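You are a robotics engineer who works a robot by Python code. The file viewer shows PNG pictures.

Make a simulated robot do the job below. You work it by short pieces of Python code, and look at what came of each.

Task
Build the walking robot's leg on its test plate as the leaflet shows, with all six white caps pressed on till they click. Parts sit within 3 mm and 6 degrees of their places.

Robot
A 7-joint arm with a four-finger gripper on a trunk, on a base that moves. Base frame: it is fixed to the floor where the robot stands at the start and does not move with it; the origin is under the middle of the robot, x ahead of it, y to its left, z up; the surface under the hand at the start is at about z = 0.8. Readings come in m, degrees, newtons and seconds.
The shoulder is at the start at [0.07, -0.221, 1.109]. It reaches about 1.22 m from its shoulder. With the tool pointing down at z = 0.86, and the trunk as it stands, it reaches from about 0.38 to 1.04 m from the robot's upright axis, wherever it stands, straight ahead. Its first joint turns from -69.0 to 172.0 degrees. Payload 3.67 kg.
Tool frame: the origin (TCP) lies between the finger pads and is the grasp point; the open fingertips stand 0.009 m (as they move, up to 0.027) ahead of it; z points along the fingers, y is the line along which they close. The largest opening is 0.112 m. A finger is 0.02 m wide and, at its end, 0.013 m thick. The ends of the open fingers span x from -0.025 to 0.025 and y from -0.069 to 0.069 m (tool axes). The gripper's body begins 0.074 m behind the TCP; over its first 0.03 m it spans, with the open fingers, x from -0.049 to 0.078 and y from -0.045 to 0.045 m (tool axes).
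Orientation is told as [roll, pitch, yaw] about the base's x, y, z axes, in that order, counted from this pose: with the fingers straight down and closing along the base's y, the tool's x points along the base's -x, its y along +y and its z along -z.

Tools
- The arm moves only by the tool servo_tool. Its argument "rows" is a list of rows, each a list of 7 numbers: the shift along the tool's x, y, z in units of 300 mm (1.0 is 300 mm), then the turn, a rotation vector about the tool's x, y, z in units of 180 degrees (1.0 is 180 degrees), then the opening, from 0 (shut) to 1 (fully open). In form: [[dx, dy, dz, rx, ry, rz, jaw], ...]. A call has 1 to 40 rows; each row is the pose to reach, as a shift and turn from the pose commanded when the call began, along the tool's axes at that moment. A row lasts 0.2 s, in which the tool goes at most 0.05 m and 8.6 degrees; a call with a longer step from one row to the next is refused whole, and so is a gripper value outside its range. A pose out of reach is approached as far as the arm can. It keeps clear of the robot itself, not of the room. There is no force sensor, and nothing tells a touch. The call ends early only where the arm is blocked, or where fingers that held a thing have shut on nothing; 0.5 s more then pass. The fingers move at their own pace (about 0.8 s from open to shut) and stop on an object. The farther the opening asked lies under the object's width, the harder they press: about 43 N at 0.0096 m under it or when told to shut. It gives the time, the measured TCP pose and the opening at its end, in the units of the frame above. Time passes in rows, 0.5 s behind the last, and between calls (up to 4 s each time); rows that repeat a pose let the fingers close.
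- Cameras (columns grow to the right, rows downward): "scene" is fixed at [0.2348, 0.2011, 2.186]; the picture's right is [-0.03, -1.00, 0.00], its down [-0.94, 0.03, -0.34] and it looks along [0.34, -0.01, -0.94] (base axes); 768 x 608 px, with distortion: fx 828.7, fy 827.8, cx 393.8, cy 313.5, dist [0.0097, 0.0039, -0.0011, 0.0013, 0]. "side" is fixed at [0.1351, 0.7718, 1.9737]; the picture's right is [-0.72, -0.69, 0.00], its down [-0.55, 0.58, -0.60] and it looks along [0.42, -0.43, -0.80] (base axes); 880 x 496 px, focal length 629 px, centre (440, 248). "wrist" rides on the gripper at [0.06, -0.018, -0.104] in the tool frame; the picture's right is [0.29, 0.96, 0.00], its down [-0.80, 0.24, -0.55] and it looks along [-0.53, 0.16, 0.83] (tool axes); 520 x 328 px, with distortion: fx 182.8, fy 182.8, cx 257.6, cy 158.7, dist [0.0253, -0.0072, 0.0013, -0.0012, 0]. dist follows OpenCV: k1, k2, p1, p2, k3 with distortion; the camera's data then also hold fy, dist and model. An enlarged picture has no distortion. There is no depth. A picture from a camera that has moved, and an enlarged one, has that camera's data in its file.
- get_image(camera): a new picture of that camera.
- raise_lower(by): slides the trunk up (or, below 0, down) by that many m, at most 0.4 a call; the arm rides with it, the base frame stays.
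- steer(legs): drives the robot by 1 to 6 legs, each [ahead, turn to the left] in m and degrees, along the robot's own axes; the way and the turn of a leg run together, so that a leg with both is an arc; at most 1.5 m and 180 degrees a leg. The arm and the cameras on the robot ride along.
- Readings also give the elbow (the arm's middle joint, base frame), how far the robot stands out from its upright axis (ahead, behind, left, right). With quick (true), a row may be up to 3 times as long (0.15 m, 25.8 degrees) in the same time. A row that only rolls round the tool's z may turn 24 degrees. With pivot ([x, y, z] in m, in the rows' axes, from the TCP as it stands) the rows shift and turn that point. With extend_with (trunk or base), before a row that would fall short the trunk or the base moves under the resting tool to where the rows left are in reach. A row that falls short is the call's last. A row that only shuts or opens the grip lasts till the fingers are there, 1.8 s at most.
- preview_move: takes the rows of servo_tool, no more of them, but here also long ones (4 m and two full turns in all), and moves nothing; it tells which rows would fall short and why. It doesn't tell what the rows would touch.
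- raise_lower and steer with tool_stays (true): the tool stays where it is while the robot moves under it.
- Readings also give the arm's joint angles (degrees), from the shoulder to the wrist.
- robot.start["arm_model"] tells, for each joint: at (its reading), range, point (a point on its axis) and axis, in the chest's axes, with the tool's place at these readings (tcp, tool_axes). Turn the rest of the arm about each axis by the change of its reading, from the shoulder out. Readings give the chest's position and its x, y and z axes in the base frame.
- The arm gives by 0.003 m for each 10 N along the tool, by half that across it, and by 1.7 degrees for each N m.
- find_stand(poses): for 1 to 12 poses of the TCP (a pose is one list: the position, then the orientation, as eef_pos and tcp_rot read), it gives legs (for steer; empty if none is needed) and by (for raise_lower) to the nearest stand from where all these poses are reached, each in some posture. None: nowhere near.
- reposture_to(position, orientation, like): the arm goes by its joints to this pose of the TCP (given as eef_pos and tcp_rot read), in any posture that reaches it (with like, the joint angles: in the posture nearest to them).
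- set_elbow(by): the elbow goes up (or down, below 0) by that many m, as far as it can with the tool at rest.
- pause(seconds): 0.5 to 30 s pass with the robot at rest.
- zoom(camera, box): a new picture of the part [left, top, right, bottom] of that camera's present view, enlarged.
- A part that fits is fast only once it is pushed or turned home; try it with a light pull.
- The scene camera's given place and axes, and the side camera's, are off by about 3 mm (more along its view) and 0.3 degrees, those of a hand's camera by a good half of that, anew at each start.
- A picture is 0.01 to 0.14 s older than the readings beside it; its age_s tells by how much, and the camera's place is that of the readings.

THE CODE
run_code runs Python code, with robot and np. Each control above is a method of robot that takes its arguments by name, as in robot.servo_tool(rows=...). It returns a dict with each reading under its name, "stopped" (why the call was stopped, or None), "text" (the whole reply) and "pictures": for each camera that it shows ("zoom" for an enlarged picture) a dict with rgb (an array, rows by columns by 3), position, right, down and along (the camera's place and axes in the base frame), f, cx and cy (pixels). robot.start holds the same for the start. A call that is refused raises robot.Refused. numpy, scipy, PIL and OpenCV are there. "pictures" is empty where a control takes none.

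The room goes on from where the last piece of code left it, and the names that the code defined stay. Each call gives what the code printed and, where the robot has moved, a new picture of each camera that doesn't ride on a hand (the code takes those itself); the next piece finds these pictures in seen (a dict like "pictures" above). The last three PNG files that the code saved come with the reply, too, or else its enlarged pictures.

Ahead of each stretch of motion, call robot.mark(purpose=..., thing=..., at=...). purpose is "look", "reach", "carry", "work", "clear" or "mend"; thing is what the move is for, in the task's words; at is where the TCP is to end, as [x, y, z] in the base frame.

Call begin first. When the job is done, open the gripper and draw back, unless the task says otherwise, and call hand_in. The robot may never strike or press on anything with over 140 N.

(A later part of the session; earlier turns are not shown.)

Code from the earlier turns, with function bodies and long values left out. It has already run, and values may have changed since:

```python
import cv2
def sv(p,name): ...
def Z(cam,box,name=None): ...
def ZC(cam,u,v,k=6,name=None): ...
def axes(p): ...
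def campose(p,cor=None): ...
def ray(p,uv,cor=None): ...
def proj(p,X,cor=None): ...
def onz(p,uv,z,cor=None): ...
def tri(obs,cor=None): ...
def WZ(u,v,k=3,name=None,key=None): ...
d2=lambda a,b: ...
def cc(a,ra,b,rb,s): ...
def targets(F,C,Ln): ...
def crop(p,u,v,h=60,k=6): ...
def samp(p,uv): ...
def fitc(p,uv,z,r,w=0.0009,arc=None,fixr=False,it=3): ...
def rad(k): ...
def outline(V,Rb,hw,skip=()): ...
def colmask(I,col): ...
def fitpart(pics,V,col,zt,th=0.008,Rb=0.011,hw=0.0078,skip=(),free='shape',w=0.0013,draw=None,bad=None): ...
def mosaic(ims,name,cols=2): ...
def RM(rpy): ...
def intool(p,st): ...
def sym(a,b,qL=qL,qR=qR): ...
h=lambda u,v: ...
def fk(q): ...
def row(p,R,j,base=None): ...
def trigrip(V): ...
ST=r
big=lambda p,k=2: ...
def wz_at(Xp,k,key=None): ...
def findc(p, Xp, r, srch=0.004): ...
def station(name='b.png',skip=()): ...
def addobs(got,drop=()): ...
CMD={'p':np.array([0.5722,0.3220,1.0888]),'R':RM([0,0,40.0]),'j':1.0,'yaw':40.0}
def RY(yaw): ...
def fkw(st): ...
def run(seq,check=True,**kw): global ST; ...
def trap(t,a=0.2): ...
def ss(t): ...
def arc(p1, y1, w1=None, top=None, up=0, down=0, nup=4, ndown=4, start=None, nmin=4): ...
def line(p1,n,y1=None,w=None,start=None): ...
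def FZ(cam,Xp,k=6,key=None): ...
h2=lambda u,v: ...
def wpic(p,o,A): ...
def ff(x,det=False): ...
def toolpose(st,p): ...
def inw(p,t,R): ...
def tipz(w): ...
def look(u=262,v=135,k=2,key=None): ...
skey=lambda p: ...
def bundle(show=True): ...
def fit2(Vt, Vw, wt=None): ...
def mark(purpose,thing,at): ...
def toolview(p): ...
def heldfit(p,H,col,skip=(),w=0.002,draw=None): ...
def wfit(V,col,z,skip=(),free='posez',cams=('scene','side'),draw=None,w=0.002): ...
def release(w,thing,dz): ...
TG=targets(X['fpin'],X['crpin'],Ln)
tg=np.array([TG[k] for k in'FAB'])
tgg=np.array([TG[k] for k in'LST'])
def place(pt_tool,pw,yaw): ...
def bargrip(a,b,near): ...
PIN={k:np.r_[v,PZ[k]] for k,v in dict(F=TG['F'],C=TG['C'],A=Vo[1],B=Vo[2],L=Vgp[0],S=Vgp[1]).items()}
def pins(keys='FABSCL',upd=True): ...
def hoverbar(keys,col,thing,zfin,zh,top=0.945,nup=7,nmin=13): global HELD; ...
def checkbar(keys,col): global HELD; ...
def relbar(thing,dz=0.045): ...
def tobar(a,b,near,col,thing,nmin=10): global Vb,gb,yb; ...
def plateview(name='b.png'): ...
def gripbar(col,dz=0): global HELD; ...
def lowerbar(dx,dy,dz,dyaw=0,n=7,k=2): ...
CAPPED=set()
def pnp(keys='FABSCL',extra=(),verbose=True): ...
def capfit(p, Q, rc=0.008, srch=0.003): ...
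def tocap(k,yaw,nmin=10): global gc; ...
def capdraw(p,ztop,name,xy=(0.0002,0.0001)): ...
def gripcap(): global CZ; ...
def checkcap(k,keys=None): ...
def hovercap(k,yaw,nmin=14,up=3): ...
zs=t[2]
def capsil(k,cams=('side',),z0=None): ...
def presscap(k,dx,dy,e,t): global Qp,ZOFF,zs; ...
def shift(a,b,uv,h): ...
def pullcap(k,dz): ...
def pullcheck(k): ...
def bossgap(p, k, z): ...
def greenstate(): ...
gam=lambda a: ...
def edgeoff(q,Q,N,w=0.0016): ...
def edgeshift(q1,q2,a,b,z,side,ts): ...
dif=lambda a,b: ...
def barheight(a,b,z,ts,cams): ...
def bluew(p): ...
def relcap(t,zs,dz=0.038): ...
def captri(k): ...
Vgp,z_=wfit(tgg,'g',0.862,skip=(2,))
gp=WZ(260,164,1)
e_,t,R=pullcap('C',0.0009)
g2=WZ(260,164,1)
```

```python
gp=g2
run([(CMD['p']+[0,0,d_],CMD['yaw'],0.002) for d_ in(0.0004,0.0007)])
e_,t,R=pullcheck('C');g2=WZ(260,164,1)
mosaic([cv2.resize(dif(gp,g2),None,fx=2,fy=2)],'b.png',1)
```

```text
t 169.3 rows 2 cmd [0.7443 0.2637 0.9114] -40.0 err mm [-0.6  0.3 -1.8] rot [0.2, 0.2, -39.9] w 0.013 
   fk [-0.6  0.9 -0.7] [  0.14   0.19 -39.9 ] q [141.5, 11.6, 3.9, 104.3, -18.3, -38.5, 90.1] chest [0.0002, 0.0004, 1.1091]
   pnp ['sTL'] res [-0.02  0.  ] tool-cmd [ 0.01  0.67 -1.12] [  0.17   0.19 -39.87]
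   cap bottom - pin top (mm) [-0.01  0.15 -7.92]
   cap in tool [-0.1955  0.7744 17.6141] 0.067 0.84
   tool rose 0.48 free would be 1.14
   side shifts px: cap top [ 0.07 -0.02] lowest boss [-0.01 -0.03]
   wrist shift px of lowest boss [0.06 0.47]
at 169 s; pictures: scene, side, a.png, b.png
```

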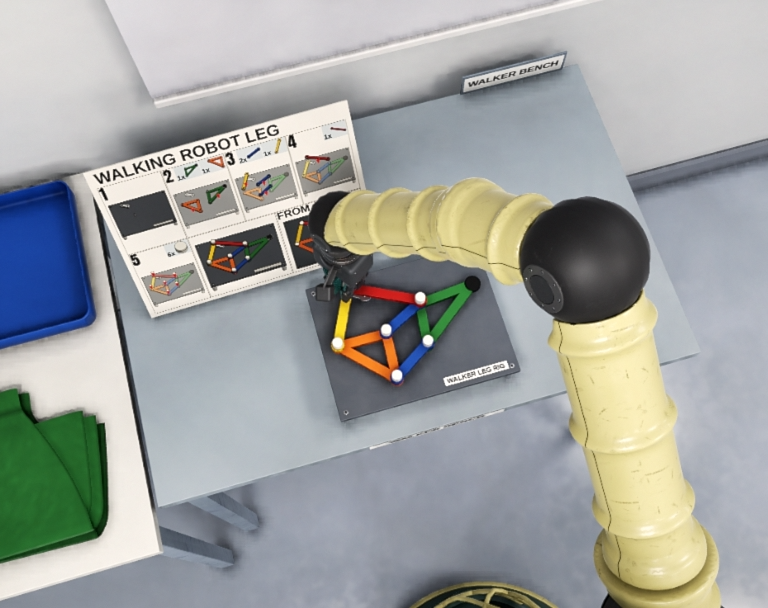

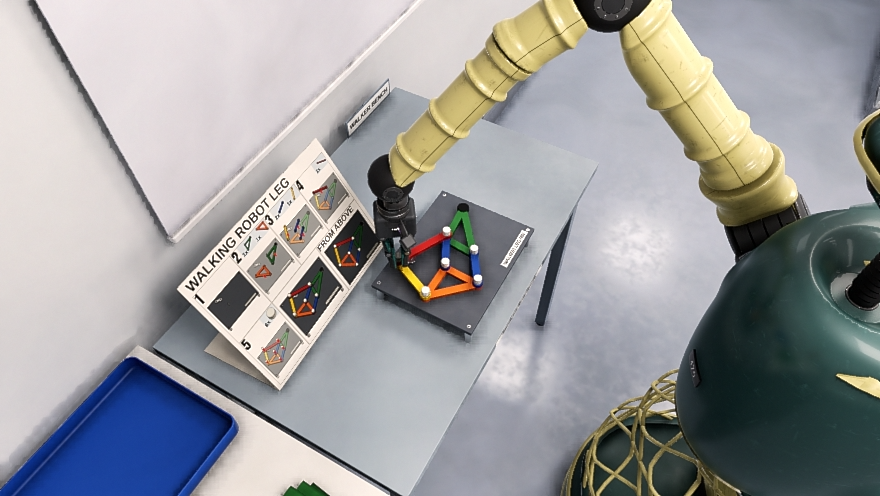

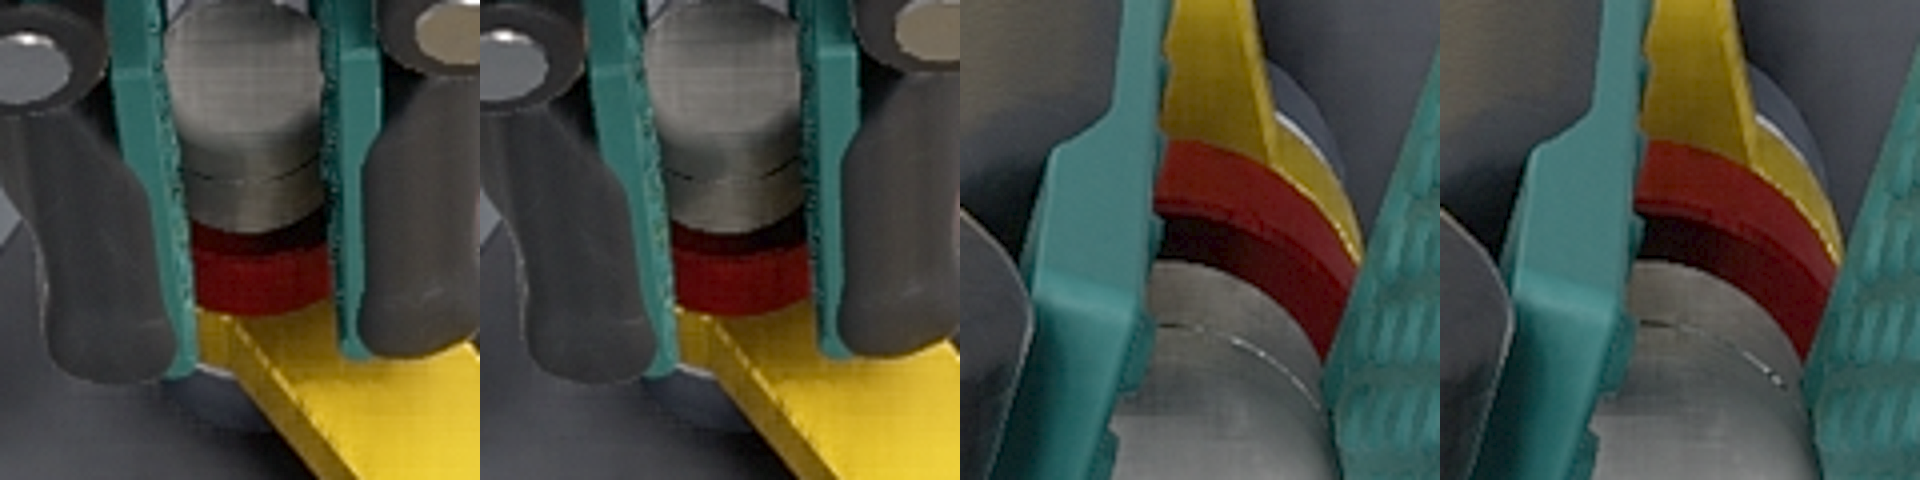

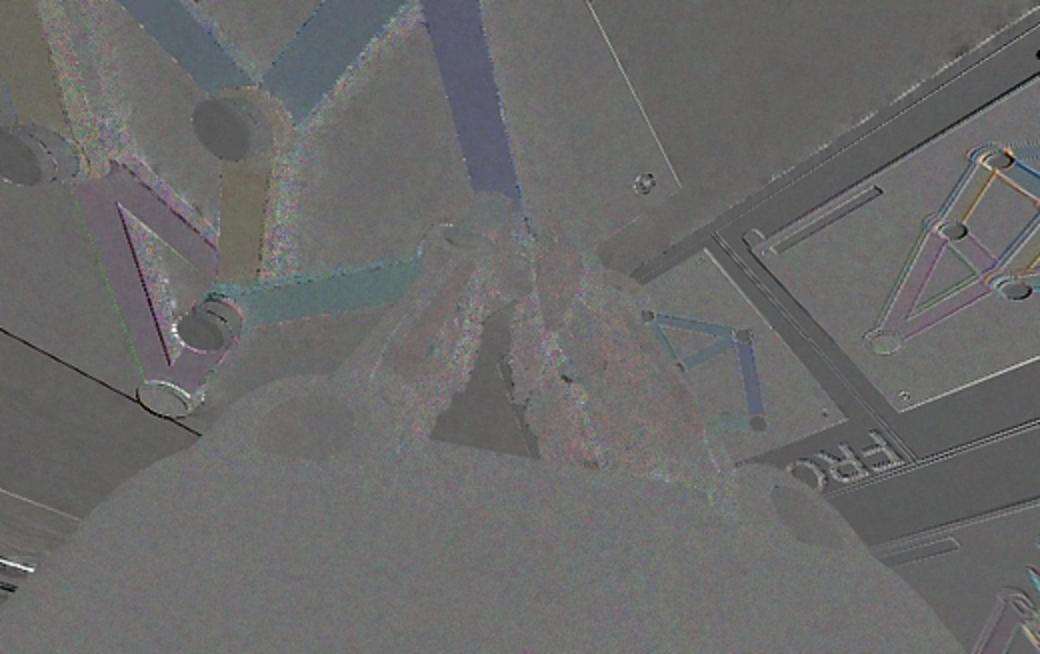

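```python
CAPPED.add('C')
relcap(t,zs+0.0002,0.04)
mark('clear','walking robot\'s leg',[0.76,-0.12,1.05])
run(arc([0.76,-0.12,1.05],CMD['yaw'],0.112,top=1.05,up=1,nup=7,ndown=1))
Vgp,z_=wfit(tgg,'g',0.862,skip=(2,));print(np.round((Vgp-tgg)*1000,2).tolist())
Vo,z_=wfit(tg,'o',0.862);print(np.round((Vo-tg)*1000,2).tolist())
for ks,c,z in[('AC','y',.871),('FL','b',.871),('BS','b',.871),('CL','r',.880)]:
    tb=np.array([TG[k] for k in ks]);V_,z_=wfit(tb,c,z);print(ks,np.round((V_-tb)*1000,2).tolist())
for k in'FABSLC': captri(k)
for k in'FABSLC': capsil(k,('side','scene'))
plateview()
```

```text
t 171.4 rows 7 cmd [0.7443 0.2639 0.9492] -40.0 err mm [-0.8 -1.4 -0. ] rot [0.0, 0.1, -39.9] w 0.0316 
   fk [-1.4  0.4  1.5] [ -0.04   0.18 -39.88] q [144.7, 11.4, 3.9, 103.9, -17.1, -42.2, 89.2] chest [0.0002, 0.0002, 1.1091]
t 174.7 rows 14 cmd [ 0.76 -0.12  1.05] -40.0 err mm [-1.2 -0.9  0.9] rot [-0.2, -0.1, -40.0] w 0.1094 
   fk [-1.6  0.   0.6] [ -0.2   -0.03 -40.07] q [169.6, 17.5, -33.9, 116.9, -12.0, -45.3, 51.6] chest [0.0, 0.0, 1.1087]
   fixed cams fit g z 0.8623 0.065 [93, 92]
[[-0.57, 0.87], [-0.56, 0.83], [-0.51, 0.89]]
   fixed cams fit o z 0.8619 0.054 [144, 149]
[[0.25, 0.05], [0.47, 0.11], [0.2, 0.27]]
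   fixed cams fit y z 0.8711 0.066 [35, 51]
AC [[0.35, 0.38], [0.32, 0.23]]
   fixed cams fit b z 0.8712 0.042 [69, 47]
FL [[-0.03, 0.36], [-0.14, 0.26]]
   fixed cams fit b z 0.8709 0.096 [56, 55]
BS [[0.13, 0.56], [-0.11, 0.29]]
   fixed cams fit r z 0.8804 0.041 [74, 73]
CL [[-0.13, 0.19], [-0.58, 0.28]]
   cap F off place mm [ 0.02 -0.02] top over pin top 4.86 [0.01, 0.03]
   cap A off place mm [0.24 0.15] top over pin top 4.75 [0.02, 0.07]
   cap B off place mm [0.17 0.39] top over pin top 4.54 [0.02, 0.04]
   cap S off place mm [-0.43  0.75] top over pin top 4.68 [0.01, 0.04]
   cap L off place mm [-0.55  0.7 ] top over pin top 4.79 [0.01, 0.06]
   cap C off place mm [-0.06 -0.05] top over pin top 4.71 [0.01, 0.05]
cap F [('side', [([0.65, -0.71], 0.03), ([0.2, -0.19], 0.04)]), ('scene', [([0.36, -0.01], 0.01), ([0.17, 0.01], 0.02)])]
cap A [('side', [([0.36, -0.52], 0.07), ([0.07, -0.09], 0.05)]), ('scene', [([0.12, 0.11], 0.02), ([0.01, 0.08], 0.01)])]
cap B [('side', [([0.48, -0.49], 0.04), ([0.14, 0.04], 0.04)]), ('scene', [([0.29, 0.05], 0.01), ([0.13, 0.08], 0.01)])]
cap S [('side', [([0.71, -0.77], 0.04), ([0.31, -0.21], 0.05)]), ('scene', [([0.46, -0.15], 0.01), ([0.25, -0.1], 0.02)])]
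cap L [('side', [([0.79, -0.89], 0.06), ([0.29, -0.33], 0.04)]), ('scene', [([0.4, -0.23], 0.01), ([0.14, -0.17], 0.02)])]
cap C [('side', [([0.62, -0.62], 0.04), ([0.13, -0.13], 0.03)]), ('scene', [([0.32, -0.01], 0.01), ([0.07, 0.01], 0.01)])]
at 175 s; pictures: scene, side, b.png
```

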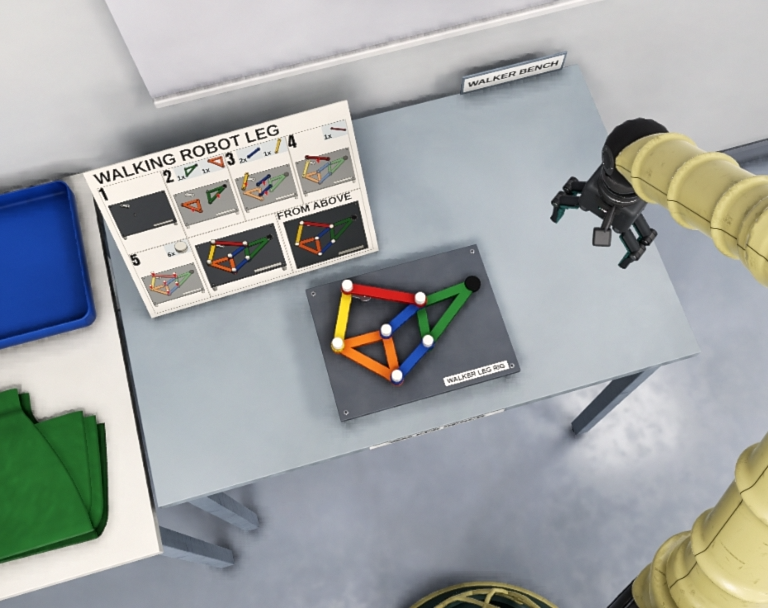

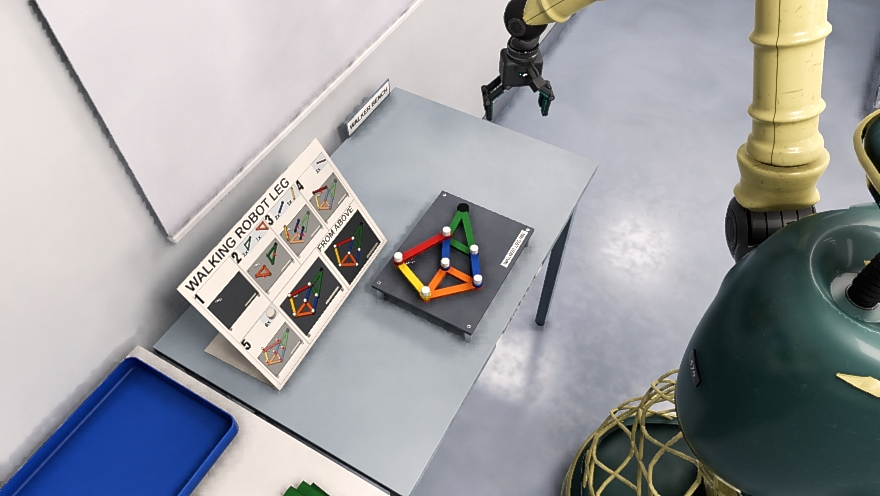

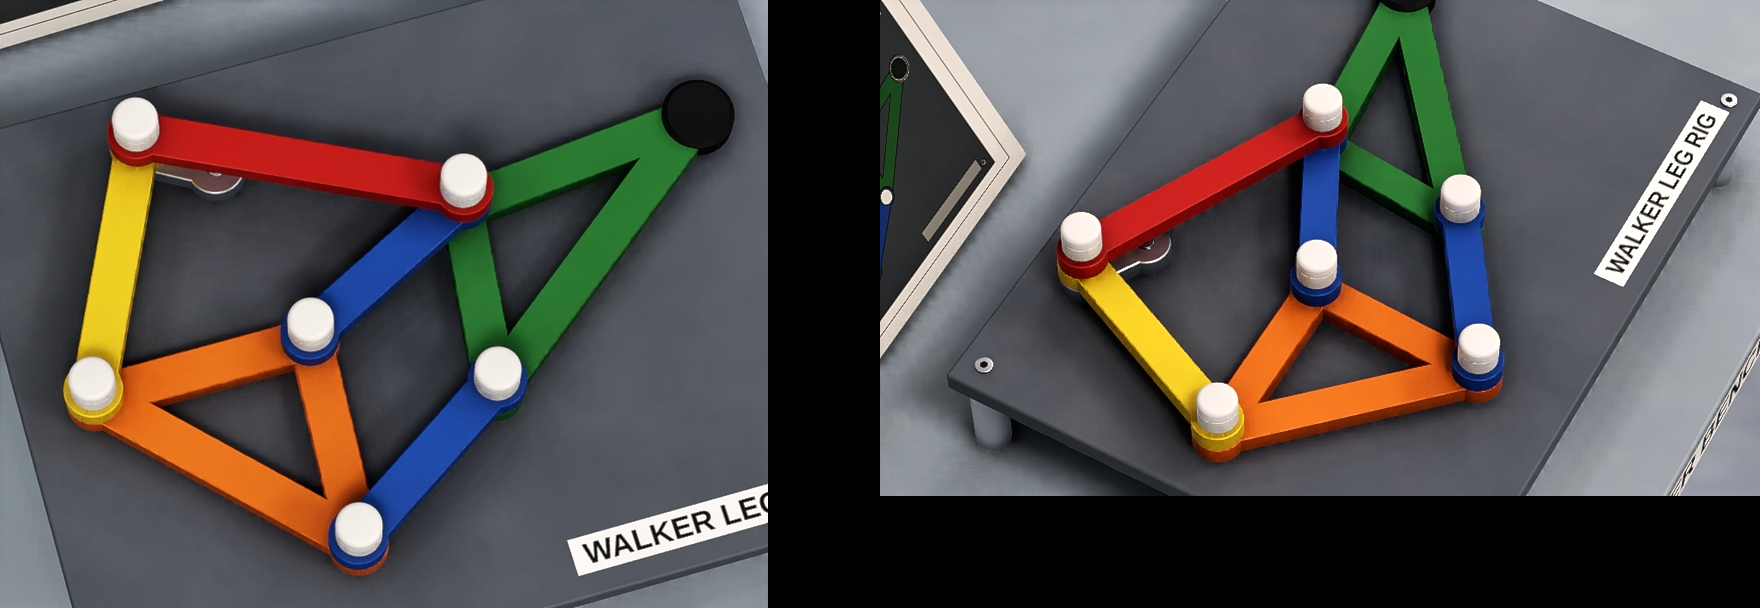

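Request:
hand_in()

```text
Handed in.
```

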